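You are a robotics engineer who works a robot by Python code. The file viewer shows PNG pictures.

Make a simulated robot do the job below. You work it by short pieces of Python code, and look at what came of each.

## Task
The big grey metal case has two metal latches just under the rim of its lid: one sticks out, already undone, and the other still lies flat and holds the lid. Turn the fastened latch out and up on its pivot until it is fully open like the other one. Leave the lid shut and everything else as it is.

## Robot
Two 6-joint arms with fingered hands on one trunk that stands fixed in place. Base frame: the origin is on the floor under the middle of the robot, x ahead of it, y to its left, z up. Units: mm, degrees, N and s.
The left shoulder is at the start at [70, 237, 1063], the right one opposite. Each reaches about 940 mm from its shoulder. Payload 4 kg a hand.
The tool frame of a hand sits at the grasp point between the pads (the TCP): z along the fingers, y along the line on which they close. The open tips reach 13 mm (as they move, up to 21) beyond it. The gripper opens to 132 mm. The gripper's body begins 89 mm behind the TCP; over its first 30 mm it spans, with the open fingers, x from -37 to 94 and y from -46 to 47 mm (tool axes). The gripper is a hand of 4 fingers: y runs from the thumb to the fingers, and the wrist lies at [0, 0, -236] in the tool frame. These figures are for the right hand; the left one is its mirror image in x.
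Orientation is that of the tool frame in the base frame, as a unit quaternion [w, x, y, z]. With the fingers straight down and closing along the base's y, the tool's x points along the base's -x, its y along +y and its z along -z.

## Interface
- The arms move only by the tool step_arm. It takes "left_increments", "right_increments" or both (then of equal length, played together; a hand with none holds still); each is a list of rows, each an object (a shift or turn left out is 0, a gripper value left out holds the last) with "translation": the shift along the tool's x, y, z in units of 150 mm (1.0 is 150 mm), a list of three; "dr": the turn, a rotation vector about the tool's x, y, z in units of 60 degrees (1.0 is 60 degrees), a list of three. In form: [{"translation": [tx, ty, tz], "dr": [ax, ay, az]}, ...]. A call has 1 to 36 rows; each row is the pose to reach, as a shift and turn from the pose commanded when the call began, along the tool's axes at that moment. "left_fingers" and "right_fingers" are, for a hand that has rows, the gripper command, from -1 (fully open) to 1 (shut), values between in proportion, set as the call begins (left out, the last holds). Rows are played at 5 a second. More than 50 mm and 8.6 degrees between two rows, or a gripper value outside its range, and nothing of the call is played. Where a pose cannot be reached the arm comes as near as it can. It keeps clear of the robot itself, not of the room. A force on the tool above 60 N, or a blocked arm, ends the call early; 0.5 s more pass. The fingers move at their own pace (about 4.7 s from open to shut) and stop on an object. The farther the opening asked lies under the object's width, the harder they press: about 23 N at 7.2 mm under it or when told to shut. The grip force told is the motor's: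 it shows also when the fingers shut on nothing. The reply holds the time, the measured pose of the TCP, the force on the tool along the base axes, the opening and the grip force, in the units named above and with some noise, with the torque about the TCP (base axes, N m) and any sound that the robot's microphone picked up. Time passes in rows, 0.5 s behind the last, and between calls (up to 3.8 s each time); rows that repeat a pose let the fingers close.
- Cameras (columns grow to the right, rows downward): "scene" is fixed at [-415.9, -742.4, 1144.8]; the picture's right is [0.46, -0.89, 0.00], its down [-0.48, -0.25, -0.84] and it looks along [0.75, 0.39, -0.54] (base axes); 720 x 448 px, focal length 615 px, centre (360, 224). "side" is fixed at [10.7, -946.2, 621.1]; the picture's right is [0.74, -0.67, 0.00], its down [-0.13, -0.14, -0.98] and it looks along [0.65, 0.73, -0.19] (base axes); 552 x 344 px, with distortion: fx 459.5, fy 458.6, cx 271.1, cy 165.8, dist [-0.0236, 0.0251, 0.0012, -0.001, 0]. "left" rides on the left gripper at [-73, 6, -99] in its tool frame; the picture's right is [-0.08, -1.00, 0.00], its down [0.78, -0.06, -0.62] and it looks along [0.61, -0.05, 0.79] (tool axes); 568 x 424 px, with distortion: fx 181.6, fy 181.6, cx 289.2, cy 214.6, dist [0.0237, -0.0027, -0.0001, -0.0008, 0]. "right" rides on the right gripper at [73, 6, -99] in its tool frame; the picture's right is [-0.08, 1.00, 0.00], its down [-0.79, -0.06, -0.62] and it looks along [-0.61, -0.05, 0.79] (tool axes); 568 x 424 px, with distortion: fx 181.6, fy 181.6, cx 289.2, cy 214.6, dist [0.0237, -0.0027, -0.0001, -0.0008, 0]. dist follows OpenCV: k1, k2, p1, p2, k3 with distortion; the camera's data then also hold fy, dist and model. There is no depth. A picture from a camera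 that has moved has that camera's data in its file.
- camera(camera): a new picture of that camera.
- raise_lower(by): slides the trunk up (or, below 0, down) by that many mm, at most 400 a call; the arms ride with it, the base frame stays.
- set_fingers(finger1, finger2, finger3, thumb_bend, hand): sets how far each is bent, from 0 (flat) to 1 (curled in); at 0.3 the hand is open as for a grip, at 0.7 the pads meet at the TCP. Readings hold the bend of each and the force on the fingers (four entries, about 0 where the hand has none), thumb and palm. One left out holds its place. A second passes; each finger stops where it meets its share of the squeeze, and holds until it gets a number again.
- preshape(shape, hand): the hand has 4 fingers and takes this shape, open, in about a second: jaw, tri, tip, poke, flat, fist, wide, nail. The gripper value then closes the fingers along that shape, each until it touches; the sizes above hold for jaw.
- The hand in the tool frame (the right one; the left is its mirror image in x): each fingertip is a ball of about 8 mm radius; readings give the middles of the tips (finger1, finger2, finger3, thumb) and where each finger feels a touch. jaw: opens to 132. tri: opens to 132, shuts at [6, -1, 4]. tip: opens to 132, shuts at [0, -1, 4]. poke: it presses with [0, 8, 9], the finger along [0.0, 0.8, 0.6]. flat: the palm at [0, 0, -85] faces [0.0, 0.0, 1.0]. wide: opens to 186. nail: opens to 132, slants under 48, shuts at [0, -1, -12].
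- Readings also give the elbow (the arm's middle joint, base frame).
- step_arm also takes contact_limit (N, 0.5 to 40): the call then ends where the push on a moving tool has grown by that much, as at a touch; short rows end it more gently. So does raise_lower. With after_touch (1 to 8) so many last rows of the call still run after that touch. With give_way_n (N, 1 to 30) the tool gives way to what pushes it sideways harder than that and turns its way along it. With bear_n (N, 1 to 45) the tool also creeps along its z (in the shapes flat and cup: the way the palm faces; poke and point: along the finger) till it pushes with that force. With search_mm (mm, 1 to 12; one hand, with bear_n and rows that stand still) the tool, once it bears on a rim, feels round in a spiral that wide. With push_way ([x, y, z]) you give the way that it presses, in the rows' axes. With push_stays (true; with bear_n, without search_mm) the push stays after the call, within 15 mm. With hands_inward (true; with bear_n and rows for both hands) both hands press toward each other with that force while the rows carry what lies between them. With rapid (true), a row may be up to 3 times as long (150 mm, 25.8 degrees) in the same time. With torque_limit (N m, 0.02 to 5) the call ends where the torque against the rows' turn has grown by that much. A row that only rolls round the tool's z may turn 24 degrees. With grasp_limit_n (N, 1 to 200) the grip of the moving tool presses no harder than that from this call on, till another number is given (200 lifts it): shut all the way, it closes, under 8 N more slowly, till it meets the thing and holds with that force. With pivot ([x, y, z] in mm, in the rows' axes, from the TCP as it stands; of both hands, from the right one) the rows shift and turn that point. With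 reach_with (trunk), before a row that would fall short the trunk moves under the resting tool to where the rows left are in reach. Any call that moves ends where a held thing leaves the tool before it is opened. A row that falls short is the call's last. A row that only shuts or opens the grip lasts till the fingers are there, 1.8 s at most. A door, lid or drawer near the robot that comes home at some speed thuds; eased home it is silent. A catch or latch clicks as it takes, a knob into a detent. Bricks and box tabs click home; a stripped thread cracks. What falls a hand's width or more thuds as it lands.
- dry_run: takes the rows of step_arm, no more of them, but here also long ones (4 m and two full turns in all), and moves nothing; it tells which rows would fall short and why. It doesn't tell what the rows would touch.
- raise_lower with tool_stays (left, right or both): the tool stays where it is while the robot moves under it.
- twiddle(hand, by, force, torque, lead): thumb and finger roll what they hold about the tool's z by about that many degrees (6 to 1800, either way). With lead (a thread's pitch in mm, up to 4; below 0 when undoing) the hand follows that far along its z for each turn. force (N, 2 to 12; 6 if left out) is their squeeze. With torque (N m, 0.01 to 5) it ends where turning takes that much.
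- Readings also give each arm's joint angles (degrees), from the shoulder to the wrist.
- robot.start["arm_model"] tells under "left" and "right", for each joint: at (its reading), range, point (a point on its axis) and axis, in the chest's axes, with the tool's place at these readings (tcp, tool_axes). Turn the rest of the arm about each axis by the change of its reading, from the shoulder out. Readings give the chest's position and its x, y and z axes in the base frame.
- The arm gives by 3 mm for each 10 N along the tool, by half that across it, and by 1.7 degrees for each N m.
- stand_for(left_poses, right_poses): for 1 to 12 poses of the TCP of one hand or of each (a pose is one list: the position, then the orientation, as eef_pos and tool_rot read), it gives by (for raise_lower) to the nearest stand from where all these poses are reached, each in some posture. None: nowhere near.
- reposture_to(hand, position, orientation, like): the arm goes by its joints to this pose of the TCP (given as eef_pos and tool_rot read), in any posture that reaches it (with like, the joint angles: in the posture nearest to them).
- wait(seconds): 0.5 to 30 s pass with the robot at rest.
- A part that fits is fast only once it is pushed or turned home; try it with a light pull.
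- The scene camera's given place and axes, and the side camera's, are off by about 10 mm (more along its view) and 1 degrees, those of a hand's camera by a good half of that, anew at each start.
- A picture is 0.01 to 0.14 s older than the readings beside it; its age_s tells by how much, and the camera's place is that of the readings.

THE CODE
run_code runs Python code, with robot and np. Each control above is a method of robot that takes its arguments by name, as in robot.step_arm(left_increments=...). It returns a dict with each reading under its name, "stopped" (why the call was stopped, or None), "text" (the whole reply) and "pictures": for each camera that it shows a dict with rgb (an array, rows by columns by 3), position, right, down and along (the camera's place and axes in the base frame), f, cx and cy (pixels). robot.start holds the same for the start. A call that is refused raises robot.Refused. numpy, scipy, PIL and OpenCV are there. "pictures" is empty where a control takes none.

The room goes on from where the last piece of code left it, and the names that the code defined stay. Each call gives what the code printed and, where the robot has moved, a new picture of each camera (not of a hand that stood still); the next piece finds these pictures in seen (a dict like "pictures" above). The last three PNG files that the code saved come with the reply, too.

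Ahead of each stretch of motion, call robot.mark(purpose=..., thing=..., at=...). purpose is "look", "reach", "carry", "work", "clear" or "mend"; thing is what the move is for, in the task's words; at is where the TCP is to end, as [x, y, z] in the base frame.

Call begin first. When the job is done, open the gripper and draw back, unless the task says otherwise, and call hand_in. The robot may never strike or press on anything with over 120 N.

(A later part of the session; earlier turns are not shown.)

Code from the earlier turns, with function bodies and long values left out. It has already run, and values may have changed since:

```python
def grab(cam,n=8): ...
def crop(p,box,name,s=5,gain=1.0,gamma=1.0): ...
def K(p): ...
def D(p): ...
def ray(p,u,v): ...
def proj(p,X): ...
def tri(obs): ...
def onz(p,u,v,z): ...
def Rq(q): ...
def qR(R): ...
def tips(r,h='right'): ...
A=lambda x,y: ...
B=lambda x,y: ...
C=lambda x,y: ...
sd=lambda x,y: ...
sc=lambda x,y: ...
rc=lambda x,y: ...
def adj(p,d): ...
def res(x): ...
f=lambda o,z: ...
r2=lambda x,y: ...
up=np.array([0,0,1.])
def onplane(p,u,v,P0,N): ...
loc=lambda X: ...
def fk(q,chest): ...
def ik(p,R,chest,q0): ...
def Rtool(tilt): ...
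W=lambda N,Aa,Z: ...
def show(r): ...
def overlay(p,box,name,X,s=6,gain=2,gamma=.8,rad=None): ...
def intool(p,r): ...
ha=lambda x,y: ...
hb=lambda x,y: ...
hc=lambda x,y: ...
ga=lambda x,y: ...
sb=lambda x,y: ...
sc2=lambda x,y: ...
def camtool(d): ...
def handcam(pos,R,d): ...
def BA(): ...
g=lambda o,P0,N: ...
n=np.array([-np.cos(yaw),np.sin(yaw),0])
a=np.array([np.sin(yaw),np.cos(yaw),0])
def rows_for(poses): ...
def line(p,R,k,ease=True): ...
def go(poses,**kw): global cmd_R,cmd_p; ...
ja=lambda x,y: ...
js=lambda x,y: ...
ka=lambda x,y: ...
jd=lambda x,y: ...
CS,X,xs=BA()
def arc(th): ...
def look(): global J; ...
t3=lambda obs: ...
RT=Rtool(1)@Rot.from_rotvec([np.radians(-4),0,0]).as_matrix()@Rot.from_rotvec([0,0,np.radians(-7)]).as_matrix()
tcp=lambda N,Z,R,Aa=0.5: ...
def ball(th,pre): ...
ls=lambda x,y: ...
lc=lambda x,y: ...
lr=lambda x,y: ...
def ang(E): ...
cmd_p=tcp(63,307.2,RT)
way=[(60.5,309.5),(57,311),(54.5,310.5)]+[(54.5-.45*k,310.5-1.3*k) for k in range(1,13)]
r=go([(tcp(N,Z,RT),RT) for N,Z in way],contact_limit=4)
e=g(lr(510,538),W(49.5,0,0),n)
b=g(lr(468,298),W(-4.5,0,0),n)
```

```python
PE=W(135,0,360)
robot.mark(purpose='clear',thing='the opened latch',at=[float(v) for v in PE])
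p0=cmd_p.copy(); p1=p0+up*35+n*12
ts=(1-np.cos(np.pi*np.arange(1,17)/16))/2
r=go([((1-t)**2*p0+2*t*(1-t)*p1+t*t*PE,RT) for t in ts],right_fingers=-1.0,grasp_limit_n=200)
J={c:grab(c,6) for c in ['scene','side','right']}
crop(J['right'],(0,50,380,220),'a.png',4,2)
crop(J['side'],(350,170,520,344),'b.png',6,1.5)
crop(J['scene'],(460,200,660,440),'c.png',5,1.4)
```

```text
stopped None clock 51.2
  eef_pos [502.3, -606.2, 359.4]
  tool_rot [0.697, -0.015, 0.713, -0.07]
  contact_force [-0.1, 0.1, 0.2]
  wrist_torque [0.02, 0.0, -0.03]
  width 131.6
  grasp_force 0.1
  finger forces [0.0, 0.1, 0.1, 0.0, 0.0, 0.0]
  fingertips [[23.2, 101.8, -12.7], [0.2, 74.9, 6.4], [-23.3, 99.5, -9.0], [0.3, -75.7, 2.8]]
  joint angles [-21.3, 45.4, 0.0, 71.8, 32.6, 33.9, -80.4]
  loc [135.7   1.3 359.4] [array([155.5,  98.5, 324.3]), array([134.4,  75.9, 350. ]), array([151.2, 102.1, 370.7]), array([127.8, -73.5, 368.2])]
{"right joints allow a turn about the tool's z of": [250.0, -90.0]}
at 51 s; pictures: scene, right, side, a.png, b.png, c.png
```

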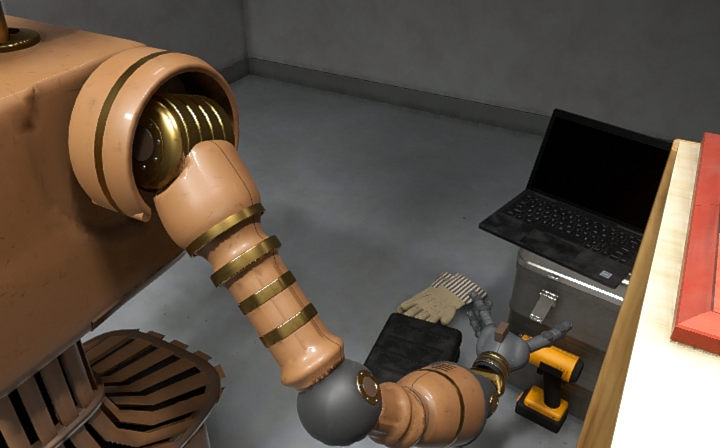

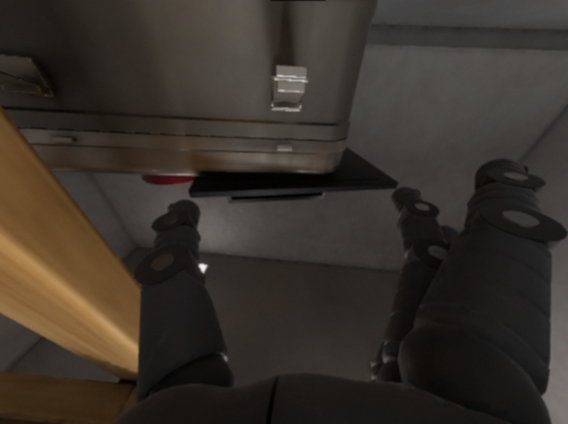

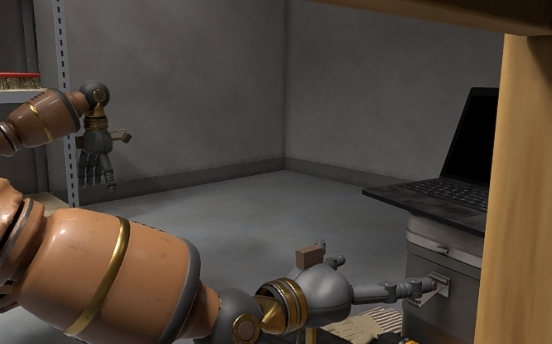

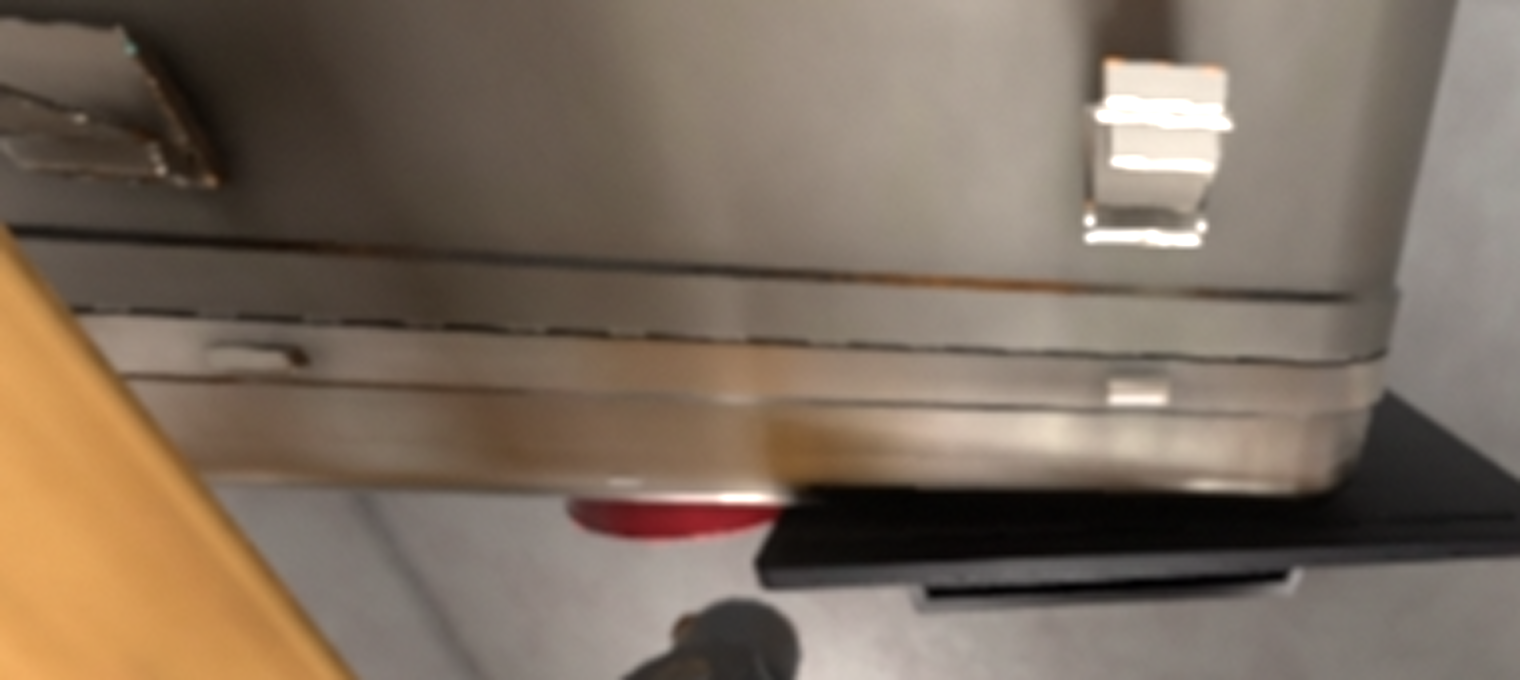

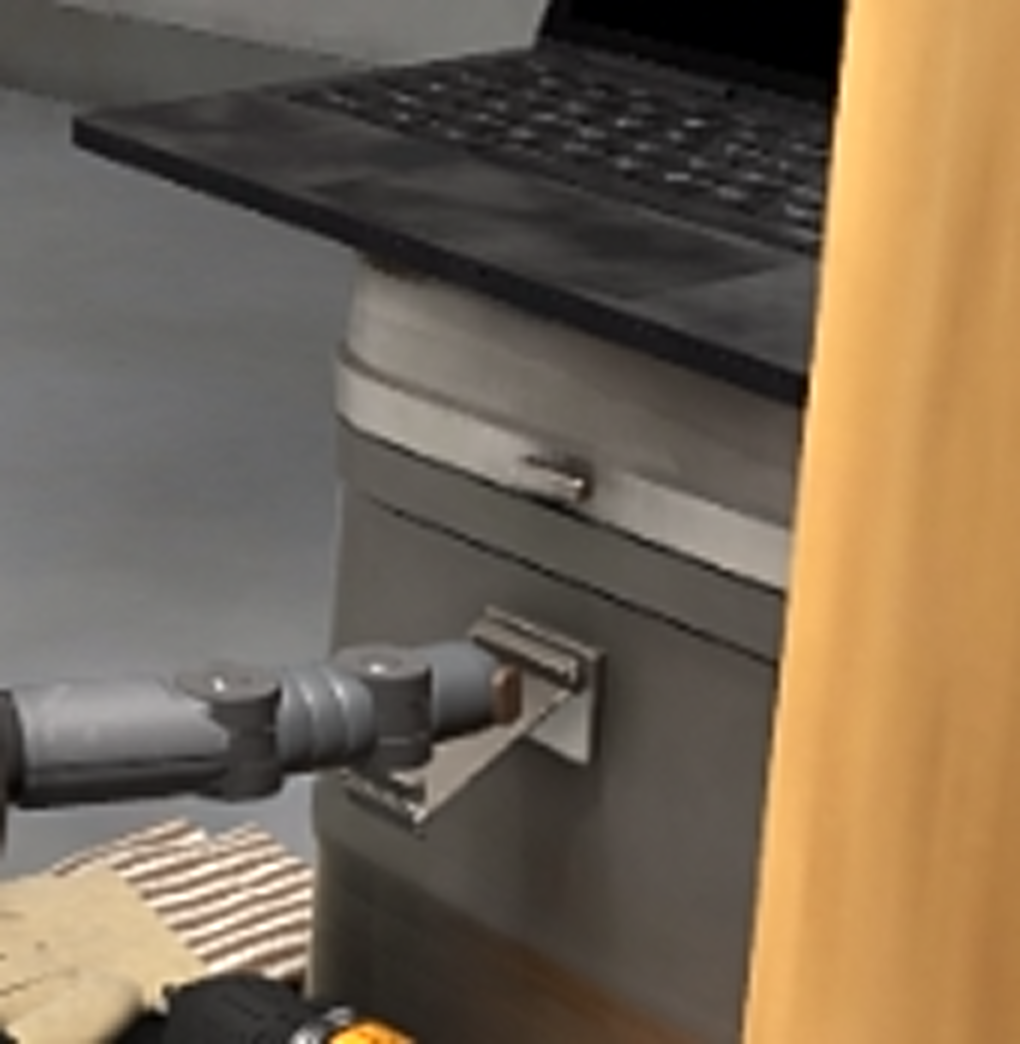

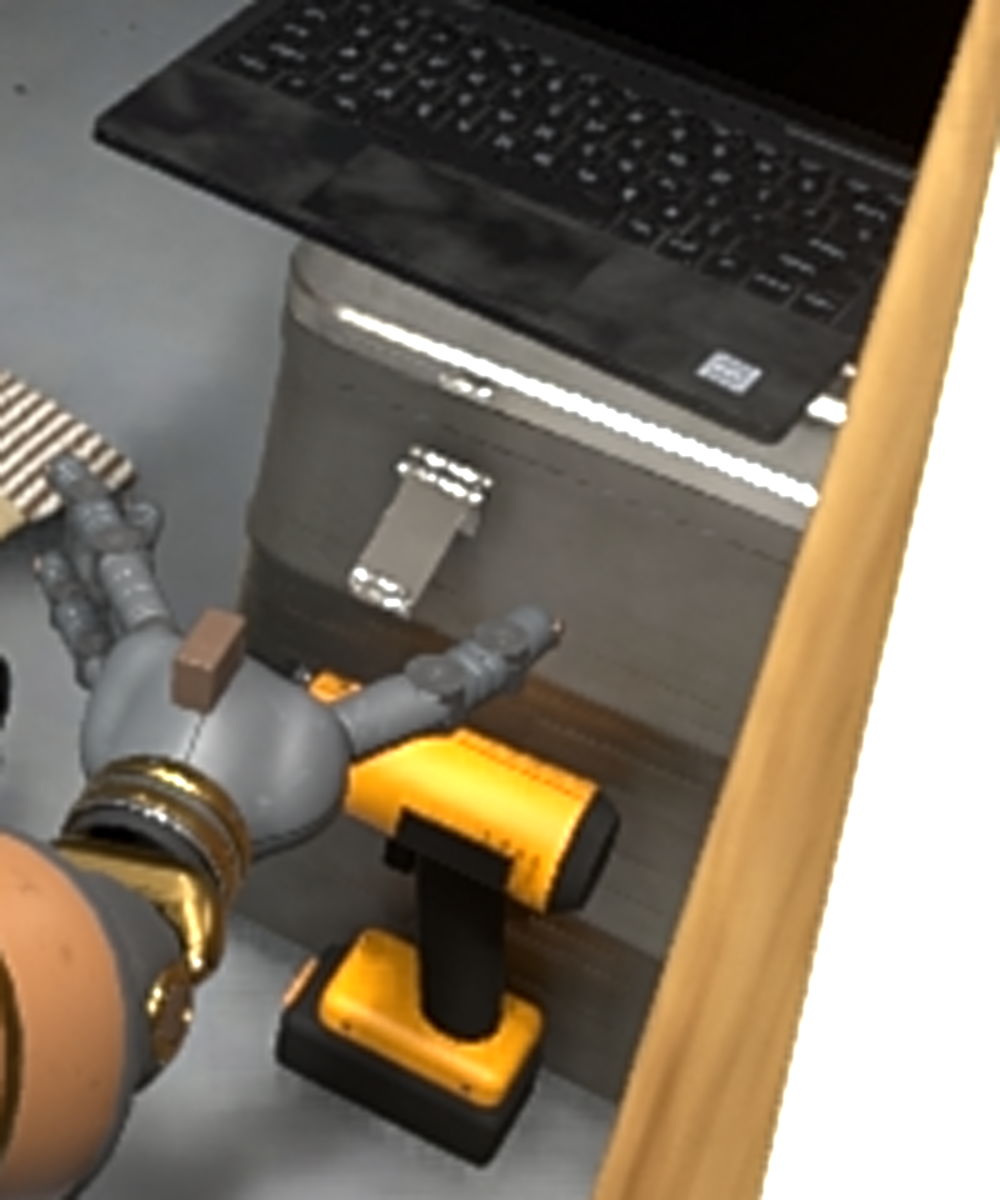

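```python
CS['r5']=handcam(np.array(r['right_eef_pos']),Rq(r['right_tool_rot']),xs[12:18])
print('this',*ang([g(('side',350+x/6-.5,170+y/6-.5),W(0,-13,0),a) for x,y in [(567,693),(528,728),(470,779),(419,823)]]))
print('other',*ang([g(('r5',x/4-.5,50+y/4-.5),W(0,-235,0),a) for x,y in [(150,139),(80,116),(3,90)]]))
```

```text
this 109.0743971261883 [[  2.1 -13.  308.6]
 [ 17.  -13.  303.2]
 [ 38.8 -13.  295.7]
 [ 57.4 -13.  289.5]]
other 110.93871158679423 [[   0.5 -235.   307.9]
 [  12.1 -235.   303.6]
 [  23.1 -235.   299.3]]
at 51 s; pictures: none, as the robot has not moved
```

Request:
hand_in()

```text
Handed in.
```

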